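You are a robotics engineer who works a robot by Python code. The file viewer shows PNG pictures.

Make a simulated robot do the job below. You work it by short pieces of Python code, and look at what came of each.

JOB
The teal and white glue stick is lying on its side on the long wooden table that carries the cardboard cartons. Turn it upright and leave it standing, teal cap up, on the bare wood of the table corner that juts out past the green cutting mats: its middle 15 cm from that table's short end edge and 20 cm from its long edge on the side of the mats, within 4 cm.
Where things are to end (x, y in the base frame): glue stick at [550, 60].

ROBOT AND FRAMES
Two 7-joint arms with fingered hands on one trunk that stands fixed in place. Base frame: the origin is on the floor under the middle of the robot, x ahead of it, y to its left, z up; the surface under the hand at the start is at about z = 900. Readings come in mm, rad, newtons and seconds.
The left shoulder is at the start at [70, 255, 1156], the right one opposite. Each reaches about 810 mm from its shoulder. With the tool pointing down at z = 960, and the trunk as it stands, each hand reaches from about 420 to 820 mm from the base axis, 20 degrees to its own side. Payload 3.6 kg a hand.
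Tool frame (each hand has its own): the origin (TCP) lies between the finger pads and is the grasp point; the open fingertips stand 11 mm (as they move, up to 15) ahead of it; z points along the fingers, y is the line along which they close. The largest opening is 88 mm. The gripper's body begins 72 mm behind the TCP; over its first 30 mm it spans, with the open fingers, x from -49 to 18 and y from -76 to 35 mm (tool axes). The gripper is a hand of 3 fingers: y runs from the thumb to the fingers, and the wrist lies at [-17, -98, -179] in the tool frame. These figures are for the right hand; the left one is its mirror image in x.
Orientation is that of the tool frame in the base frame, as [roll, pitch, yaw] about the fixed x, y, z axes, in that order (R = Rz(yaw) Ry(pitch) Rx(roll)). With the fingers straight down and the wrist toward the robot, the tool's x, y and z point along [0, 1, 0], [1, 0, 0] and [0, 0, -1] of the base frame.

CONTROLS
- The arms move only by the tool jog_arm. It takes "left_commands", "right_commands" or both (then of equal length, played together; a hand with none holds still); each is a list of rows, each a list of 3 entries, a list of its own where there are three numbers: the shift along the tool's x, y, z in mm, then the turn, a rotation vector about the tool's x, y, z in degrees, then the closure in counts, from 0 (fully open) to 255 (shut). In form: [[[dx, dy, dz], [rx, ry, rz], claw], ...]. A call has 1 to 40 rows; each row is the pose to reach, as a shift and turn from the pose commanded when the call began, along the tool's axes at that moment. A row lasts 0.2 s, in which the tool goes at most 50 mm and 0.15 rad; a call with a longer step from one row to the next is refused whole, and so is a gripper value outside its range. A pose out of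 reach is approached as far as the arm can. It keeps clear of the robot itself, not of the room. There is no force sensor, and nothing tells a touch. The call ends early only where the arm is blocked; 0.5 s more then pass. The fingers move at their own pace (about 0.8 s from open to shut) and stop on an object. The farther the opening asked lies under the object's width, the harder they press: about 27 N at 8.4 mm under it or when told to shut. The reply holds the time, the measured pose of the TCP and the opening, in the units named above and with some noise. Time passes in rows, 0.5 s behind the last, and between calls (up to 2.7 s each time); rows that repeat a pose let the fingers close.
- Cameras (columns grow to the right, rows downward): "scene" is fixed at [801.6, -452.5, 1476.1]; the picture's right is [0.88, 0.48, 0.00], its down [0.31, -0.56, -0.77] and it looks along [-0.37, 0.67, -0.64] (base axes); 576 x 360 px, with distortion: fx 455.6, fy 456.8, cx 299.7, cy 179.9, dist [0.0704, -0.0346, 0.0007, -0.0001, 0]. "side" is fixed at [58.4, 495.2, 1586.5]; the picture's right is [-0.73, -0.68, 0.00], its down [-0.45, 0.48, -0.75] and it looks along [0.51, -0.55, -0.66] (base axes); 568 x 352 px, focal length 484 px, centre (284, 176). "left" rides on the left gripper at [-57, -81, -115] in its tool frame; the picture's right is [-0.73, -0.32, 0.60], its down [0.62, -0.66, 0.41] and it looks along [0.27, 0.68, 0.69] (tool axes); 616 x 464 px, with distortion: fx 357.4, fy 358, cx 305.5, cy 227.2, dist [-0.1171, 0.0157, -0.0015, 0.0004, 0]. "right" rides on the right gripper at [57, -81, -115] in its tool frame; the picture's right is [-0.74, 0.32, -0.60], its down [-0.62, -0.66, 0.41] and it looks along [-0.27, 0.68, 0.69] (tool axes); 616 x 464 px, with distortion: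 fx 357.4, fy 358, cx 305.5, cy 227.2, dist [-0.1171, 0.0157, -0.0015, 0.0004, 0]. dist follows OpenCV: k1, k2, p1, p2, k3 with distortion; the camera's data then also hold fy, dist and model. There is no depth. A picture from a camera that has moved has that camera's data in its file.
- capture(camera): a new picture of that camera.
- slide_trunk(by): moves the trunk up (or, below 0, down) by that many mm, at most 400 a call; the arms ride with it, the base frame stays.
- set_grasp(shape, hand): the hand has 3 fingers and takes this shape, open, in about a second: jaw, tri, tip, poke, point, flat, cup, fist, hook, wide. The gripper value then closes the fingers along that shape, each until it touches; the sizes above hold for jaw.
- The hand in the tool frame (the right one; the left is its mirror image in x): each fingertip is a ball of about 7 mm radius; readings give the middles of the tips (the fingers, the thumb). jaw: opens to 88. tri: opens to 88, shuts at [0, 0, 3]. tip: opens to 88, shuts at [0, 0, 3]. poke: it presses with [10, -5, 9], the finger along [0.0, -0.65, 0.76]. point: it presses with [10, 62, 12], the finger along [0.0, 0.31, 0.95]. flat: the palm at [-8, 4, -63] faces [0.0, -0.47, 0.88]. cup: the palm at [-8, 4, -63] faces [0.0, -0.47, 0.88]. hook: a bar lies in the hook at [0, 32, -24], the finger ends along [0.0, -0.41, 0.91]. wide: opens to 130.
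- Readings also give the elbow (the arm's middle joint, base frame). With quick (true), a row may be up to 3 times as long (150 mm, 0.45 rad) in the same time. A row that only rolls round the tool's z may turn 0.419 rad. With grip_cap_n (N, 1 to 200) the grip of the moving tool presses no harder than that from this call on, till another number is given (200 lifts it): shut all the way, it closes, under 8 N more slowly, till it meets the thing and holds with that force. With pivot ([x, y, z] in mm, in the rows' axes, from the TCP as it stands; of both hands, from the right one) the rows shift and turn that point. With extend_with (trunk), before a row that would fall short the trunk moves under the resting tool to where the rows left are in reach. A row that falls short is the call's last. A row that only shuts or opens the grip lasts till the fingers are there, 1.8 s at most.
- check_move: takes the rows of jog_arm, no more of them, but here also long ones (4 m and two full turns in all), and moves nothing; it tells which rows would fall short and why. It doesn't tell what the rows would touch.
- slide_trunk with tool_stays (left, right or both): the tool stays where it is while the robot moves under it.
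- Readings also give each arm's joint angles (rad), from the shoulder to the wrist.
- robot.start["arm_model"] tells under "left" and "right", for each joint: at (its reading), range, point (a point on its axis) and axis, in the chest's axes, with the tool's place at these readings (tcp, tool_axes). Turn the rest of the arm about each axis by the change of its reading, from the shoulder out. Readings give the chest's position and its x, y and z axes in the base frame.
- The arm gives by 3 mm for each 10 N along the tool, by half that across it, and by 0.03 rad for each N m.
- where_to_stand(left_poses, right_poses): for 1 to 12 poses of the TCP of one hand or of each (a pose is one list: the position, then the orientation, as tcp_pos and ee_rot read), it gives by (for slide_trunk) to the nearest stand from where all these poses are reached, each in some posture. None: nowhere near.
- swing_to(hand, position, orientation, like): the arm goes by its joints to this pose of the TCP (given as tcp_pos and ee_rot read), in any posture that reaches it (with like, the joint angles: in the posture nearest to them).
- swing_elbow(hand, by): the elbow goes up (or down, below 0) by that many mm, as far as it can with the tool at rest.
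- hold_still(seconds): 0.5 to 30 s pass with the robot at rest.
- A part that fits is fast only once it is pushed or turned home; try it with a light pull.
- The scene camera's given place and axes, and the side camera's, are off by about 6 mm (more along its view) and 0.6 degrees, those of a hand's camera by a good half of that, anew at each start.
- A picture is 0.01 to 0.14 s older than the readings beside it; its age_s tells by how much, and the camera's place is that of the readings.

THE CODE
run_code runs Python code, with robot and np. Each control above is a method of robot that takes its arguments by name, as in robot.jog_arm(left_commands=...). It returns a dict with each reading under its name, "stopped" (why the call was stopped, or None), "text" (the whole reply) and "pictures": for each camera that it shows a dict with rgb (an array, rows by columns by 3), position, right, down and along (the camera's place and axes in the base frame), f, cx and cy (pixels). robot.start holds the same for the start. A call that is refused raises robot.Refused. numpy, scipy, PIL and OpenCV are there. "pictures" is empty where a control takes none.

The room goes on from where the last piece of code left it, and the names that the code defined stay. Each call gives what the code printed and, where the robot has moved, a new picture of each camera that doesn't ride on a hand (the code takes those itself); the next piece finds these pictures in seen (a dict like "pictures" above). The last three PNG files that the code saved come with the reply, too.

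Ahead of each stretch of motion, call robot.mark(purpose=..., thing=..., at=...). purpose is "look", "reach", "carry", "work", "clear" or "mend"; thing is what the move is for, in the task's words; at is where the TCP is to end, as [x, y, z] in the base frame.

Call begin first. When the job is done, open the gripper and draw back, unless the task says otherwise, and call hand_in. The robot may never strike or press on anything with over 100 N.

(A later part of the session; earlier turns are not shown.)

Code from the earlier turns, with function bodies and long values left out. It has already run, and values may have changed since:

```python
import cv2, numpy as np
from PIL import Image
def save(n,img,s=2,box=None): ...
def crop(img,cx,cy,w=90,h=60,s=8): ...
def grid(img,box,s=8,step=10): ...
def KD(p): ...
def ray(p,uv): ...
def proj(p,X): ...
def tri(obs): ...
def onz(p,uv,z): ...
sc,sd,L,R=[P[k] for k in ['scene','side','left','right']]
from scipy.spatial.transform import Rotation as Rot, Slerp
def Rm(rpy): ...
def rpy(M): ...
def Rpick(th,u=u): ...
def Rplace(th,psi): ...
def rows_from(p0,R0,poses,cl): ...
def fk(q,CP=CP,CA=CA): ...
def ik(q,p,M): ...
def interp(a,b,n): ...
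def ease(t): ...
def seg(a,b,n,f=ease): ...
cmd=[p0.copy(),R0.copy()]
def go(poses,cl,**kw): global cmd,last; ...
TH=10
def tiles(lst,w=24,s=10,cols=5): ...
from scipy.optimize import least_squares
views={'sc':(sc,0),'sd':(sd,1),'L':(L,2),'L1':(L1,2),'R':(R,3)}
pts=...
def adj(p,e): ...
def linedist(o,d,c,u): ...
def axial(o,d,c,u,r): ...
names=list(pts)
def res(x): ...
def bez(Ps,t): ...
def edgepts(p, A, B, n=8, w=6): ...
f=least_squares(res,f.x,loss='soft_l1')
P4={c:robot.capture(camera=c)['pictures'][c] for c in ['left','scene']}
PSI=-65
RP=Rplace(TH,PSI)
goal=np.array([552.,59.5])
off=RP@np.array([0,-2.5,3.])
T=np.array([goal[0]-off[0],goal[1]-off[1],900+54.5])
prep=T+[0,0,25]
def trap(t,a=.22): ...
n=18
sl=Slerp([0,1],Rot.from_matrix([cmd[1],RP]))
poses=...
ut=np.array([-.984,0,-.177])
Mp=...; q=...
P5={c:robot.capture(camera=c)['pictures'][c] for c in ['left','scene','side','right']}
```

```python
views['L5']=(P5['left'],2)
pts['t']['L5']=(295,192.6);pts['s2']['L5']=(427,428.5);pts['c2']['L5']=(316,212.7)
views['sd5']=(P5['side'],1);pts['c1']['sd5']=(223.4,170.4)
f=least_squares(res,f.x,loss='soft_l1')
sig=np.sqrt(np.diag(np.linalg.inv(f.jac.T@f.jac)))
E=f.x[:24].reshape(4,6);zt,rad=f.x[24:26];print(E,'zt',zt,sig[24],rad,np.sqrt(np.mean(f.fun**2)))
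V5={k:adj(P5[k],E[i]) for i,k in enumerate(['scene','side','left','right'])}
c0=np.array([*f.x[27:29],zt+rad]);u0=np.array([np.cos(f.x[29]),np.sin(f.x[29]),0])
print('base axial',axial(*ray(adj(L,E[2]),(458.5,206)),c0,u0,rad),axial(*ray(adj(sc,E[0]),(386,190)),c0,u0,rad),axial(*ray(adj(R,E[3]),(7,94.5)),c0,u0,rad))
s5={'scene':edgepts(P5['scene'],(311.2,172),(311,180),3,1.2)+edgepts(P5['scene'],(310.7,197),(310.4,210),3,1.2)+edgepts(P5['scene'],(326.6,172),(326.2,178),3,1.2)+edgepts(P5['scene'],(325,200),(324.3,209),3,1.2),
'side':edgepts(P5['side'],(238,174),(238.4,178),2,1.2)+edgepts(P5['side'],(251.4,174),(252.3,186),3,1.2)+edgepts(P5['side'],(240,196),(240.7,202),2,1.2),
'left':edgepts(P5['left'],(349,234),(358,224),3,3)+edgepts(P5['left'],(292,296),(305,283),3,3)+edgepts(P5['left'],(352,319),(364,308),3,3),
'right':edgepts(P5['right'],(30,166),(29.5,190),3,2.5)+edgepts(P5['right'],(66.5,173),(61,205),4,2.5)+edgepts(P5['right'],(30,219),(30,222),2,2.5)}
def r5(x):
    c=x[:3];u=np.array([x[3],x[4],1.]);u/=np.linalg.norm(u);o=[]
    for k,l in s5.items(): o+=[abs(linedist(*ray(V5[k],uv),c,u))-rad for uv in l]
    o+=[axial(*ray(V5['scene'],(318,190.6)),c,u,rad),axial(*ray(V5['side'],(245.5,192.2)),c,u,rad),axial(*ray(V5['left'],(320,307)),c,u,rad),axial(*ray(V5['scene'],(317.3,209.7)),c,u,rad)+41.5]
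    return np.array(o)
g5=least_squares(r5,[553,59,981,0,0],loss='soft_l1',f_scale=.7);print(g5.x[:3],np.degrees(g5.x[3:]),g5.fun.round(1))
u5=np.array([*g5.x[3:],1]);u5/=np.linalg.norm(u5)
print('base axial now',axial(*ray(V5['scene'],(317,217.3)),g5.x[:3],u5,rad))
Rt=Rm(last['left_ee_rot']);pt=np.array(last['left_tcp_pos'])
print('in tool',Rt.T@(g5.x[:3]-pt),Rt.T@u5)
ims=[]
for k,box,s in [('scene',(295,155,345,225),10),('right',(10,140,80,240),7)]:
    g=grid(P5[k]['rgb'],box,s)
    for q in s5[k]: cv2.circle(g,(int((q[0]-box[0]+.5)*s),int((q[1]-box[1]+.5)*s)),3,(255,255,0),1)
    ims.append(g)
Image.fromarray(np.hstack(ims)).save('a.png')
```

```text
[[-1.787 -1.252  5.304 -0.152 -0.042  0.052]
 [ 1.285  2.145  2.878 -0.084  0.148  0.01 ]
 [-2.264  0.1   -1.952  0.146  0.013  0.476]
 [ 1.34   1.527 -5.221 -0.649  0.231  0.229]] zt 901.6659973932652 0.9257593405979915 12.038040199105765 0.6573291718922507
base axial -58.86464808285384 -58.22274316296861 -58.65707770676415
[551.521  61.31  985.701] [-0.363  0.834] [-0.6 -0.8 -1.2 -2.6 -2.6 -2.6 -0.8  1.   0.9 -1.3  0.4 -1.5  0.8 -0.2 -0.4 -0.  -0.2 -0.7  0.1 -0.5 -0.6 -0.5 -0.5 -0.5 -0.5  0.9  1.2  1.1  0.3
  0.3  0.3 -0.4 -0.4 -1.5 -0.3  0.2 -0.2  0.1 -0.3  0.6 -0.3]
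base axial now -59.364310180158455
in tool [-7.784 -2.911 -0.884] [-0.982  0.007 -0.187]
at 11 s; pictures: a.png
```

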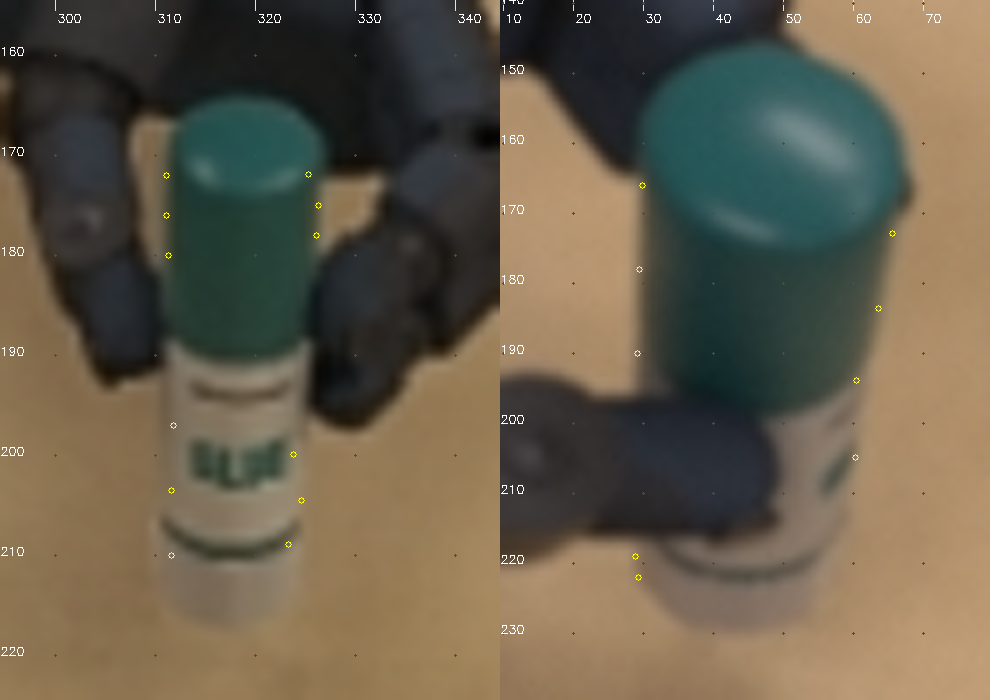

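```python
T2=cmd[0]+[0,0,-26.0]
robot.mark(purpose='carry',thing='glue stick',at=T2.round(1).tolist())
go(seg(cmd,(T2,RP),5,lambda t:ease(t)*.6+.4*(1-(1-t)**2)),255)
P6={c:robot.capture(camera=c)['pictures'][c] for c in ['left','scene','side','right']}
save('l.png',P6['left']['rgb'],1.5)
Image.fromarray(np.hstack([grid(P6['scene']['rgb'],(280,155,355,245)),grid(P6['right']['rgb'],(5,155,95,245))])).save('a.png')
V6={k:adj(P6[k],E[i]) for i,k in enumerate(['scene','side','left','right'])}
print('expected front of base rim on table',proj(V6['scene'],[[551.9+12*.44,60.5-12*.9,zt]]))
```

```text
stopped: None
clock 12.4
left_tcp_pos [553.1, 63.6, 955.4]
left_ee_rot [3.104, 1.398, 1.973]
left_width 18.0
left_fingertips [[-10.2, 15.0, 3.1], [10.1, 15.1, 3.4], [-0.3, -19.7, 1.5]]
left_joint angles [0.333, 0.276, -0.459, 2.007, 0.168, -0.613, 1.648]
left_elbow [157.2, 327.9, 864.0]
chest position [53.4, -1.0, 1157.8]
err [0.083 0.366 1.9  ] [ 0.061 -0.38   0.166]
expected front of base rim on table [[316.566 227.554]]
at 12 s; pictures: scene, side, l.png, a.png
```

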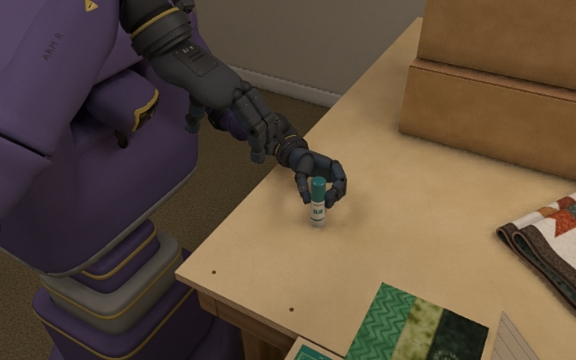

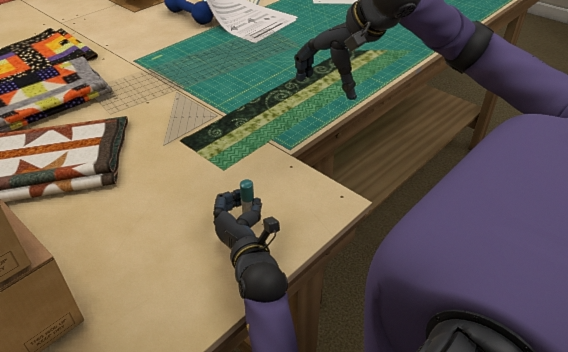

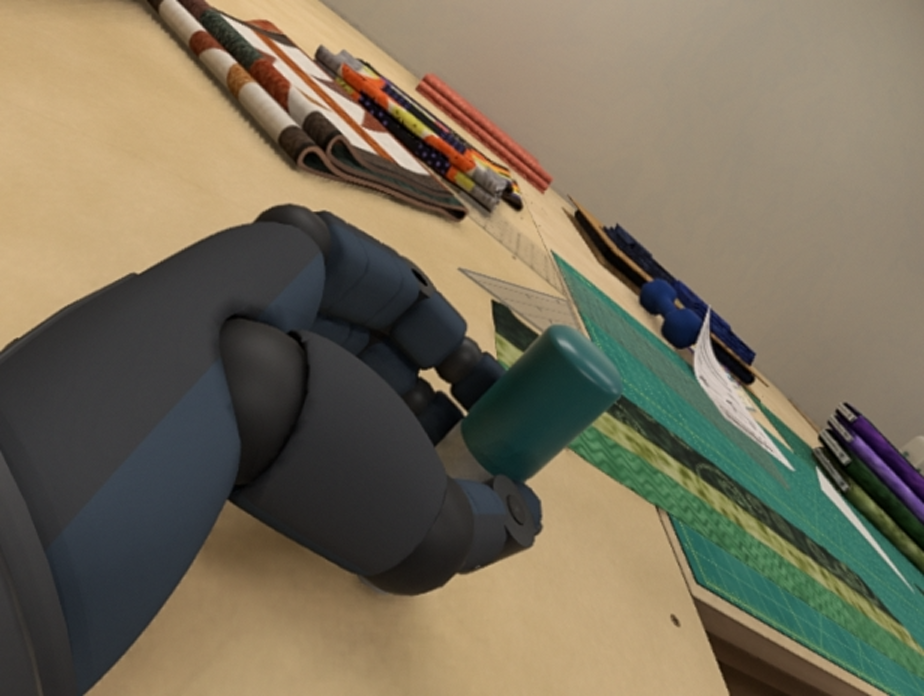

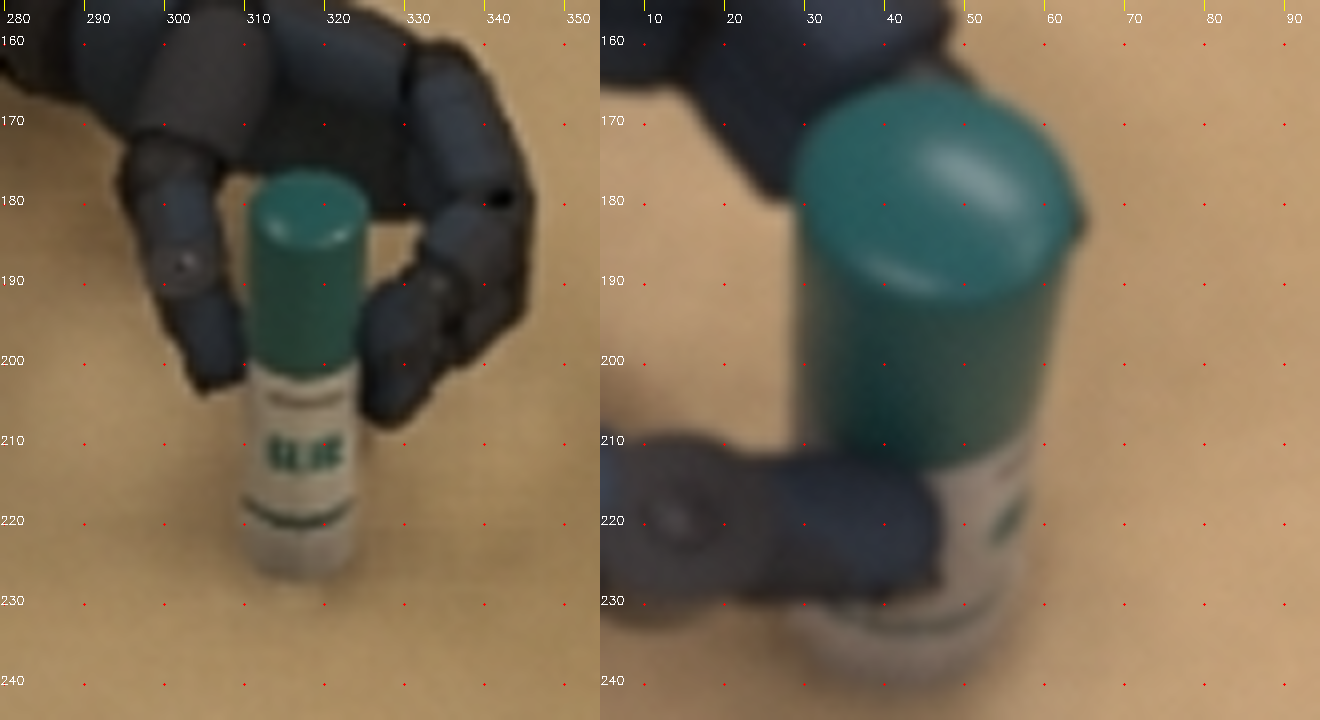

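```python
T3=cmd[0]+[0,0,-2.5]
robot.mark(purpose='carry',thing='glue stick',at=T3.round(1).tolist())
go([(T3,RP)],255)
robot.mark(purpose='clear',thing='glue stick',at=T3.round(1).tolist())
go([(T3,RP)]*3,[180,140,80])
P7={c:robot.capture(camera=c)['pictures'][c] for c in ['left','scene','side','right']}
save('l.png',P7['left']['rgb'],1.5)
Image.fromarray(np.hstack([grid(P7['scene']['rgb'],(280,155,355,245)),grid(P7['right']['rgb'],(5,155,95,245))])).save('a.png')
```

```text
stopped: None
clock 12.8
left_tcp_pos [552.8, 63.6, 954.9]
left_ee_rot [3.093, 1.399, 1.961]
left_width 18.1
left_fingertips [[-10.2, 15.0, 3.1], [10.1, 15.1, 3.4], [-1.1, -19.9, 2.2]]
left_joint angles [0.33, 0.276, -0.459, 2.005, 0.168, -0.606, 1.648]
left_elbow [155.4, 324.9, 863.9]
chest position [53.2, -1.1, 1157.8]
err [-0.217  0.366  3.9  ] [ 0.049 -0.502  0.1  ]
stopped: None
clock 15.0
left_tcp_pos [552.8, 64.4, 950.7]
left_ee_rot [3.126, 1.399, 1.994]
left_width 62.0
left_fingertips [[-10.4, 36.9, 3.3], [9.1, 36.6, 4.2], [0.0, -38.8, 2.7]]
left_joint angles [0.328, 0.274, -0.461, 2.0, 0.166, -0.604, 1.646]
left_elbow [156.2, 326.4, 864.9]
chest position [53.5, -0.9, 1157.7]
err [-0.217  1.166 -0.3  ] [-0.078 -0.205  0.128]
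at 15 s; pictures: scene, side, l.png, a.png
```

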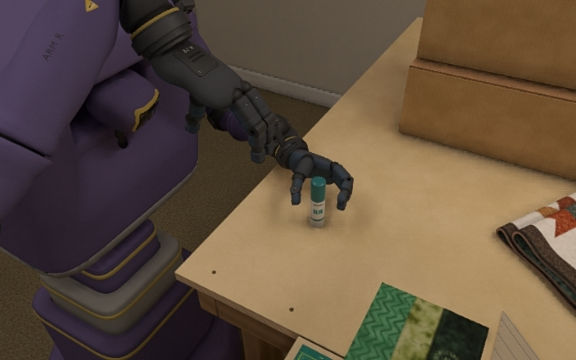

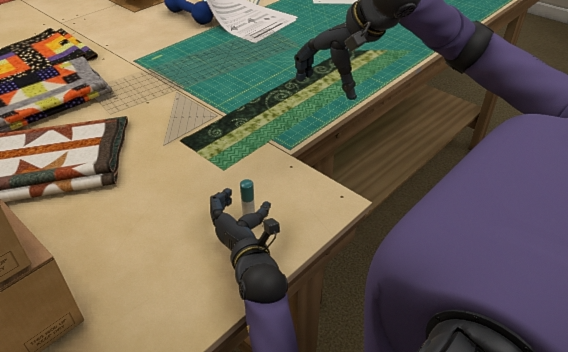

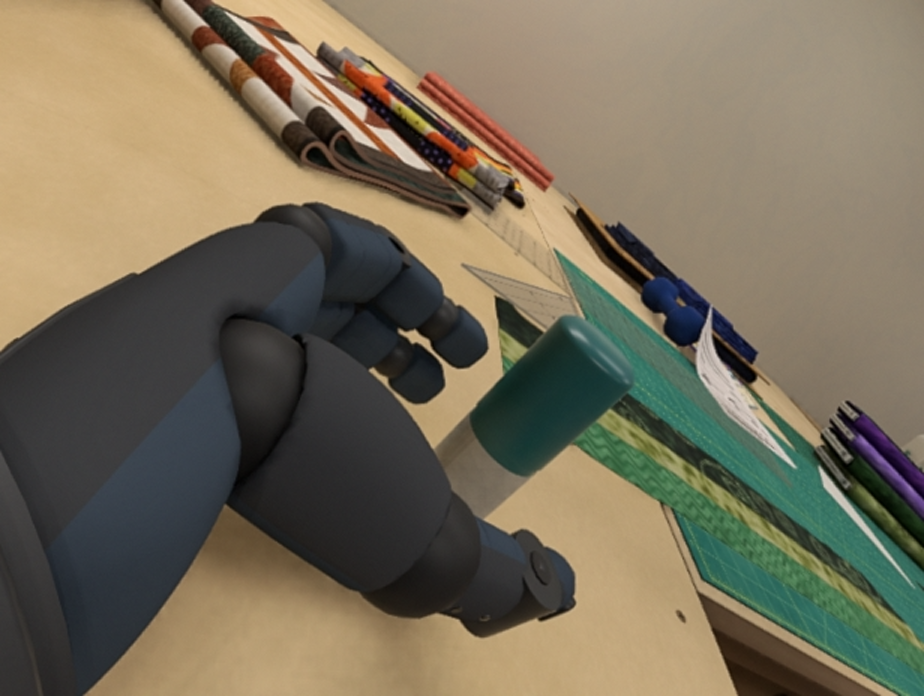

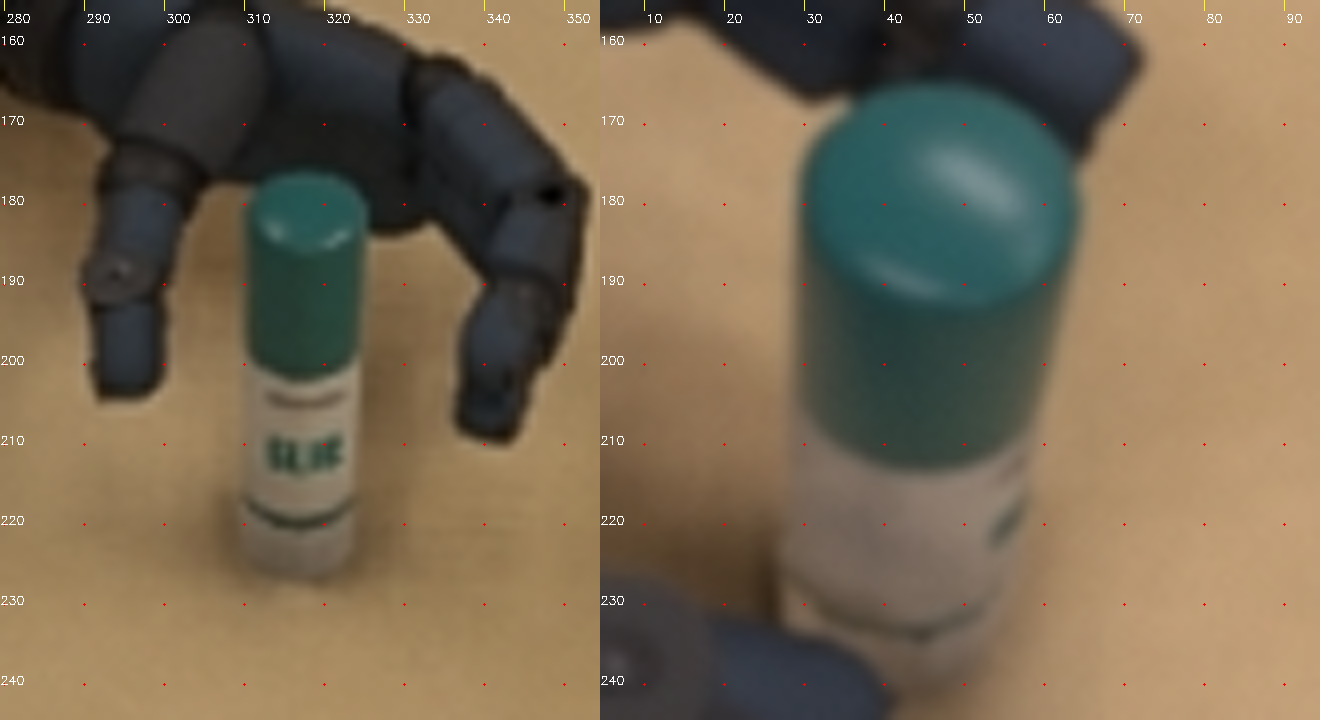

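```python
end=cmd[0]-RP[:,2]*115+[0,0,85]
n=8
poses=[(bez([cmd[0],cmd[0]-RP[:,2]*65+[0,0,12],end],ease(t)),RP) for t in np.linspace(0,1,n+1)[1:]]
cl=[50,20,0,0,0,0,0,0]
chk=robot.check_move(left_commands=rows_from(cmd[0],cmd[1],poses,cl));print(chk['text'])
if 'every row is in reach' in chk['text']:
    robot.mark(purpose='clear',thing='glue stick',at=end.round(1).tolist())
    go(poses,cl)
P8={c:robot.capture(camera=c)['pictures'][c] for c in ['left','scene','side','right']}
save('l.png',P8['left']['rgb'],1.5)
Image.fromarray(np.hstack([grid(P8['scene']['rgb'],(280,155,355,245)),grid(P8['side']['rgb'],(210,160,285,250))])).save('a.png')
V8={k:adj(P8[k],E[i]) for i,k in enumerate(['scene','side','left','right'])}
X,e=tri([(V8['scene'],(317.7,181)),(V8['side'],(246.5,183.5)),(V8['right'],(47,178.5))]);print('cap top',X,e)
k=f.x[33:].reshape(-1,2)[names.index('k')];print('corner',k,'from short edge',X[0]-k[0],'from long edge',X[1]-k[1])
```

```text
every row is in reach
left fingertips at the last pose, as now bent (base frame): [[541.0, 176.0, 1066.0], [539.0, 180.0, 1046.0], [471.0, 147.0, 1056.0]]
stopped: None
clock 17.2
left_tcp_pos [506.0, 168.8, 1058.1]
left_ee_rot [3.126, 1.399, 1.994]
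left_width 88.0
left_fingertips [[-9.7, 51.3, 3.9], [9.8, 52.1, 4.6], [-0.4, -50.9, 0.8]]
left_joint angles [0.328, 0.639, -0.213, 2.368, 0.503, -0.831, 1.763]
left_elbow [150.0, 436.3, 914.5]
chest position [53.5, -0.5, 1157.4]
err [0.846 2.924 2.13 ] [-0.078 -0.205  0.128]
cap top [550.6  61.3 996.2] [0.4, 0.7, 0.6]
corner [ 403.716 -141.901] from short edge 146.8841833830466 from long edge 203.20122628300345
at 17 s; pictures: scene, side, l.png, a.png
```

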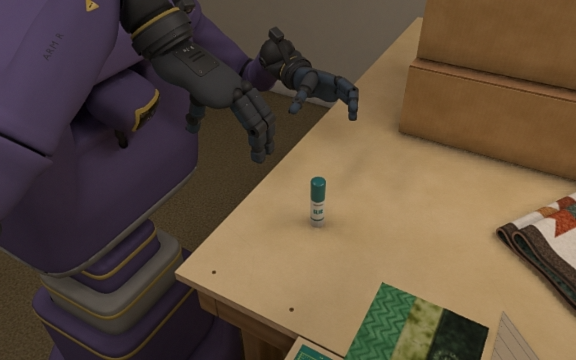

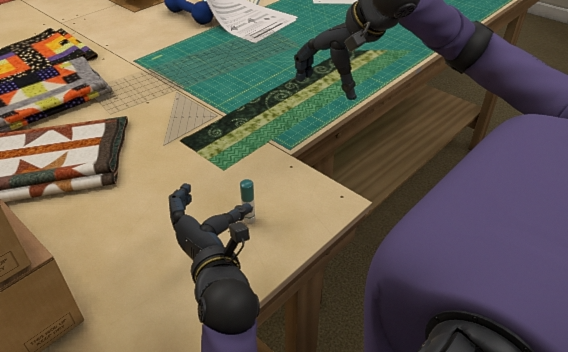

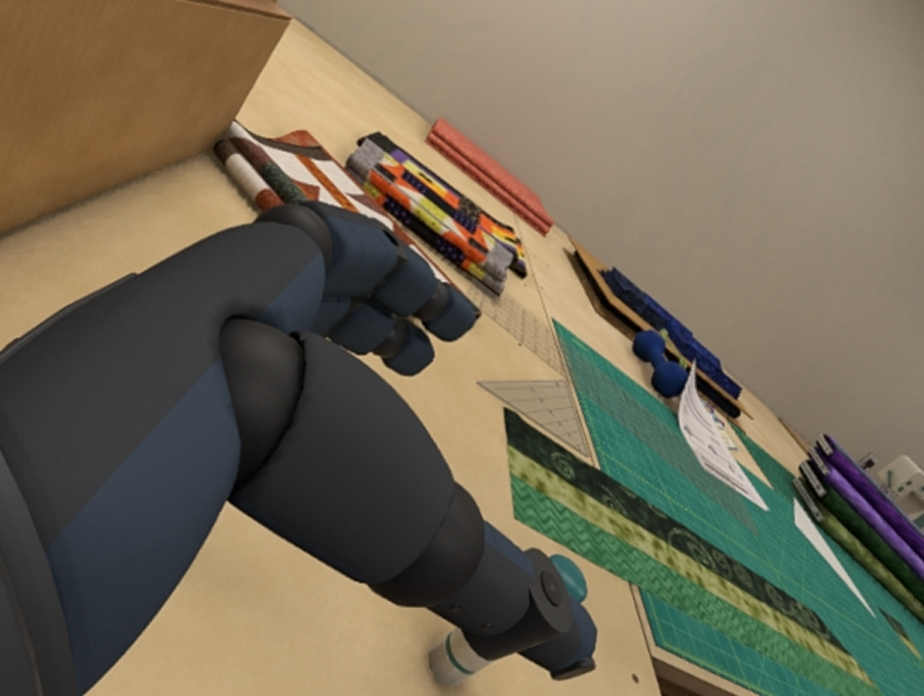

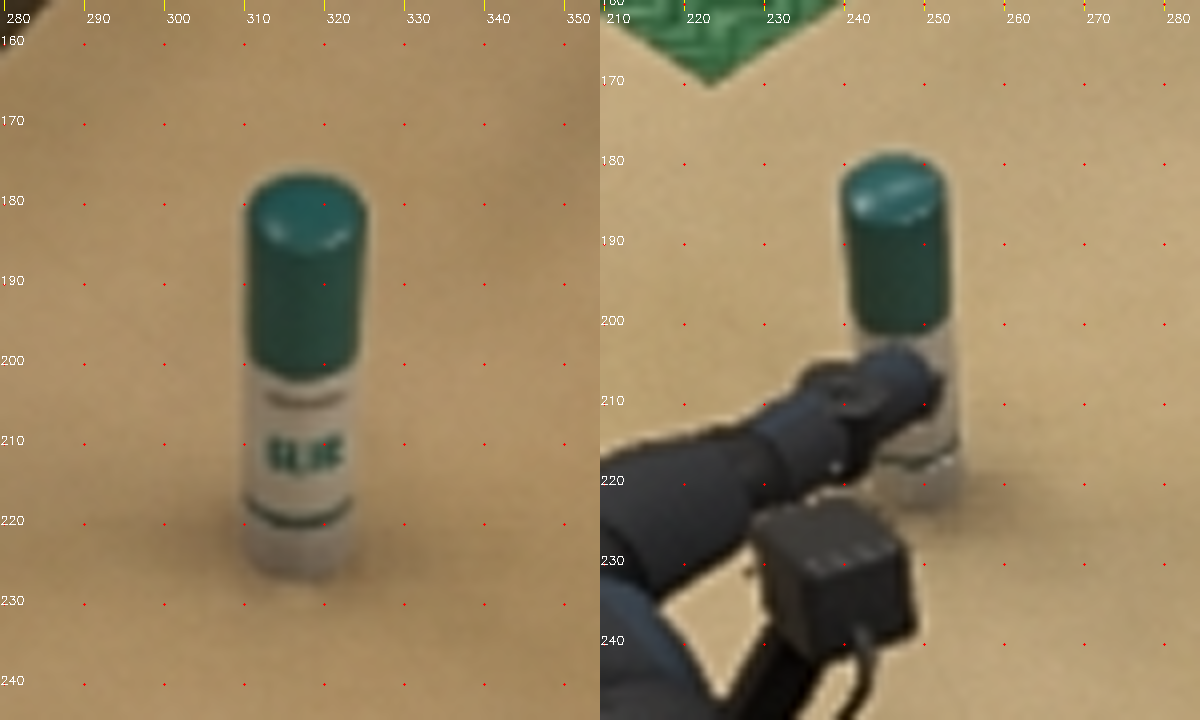

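Request:
hand_in()

```text
Handed in.
```

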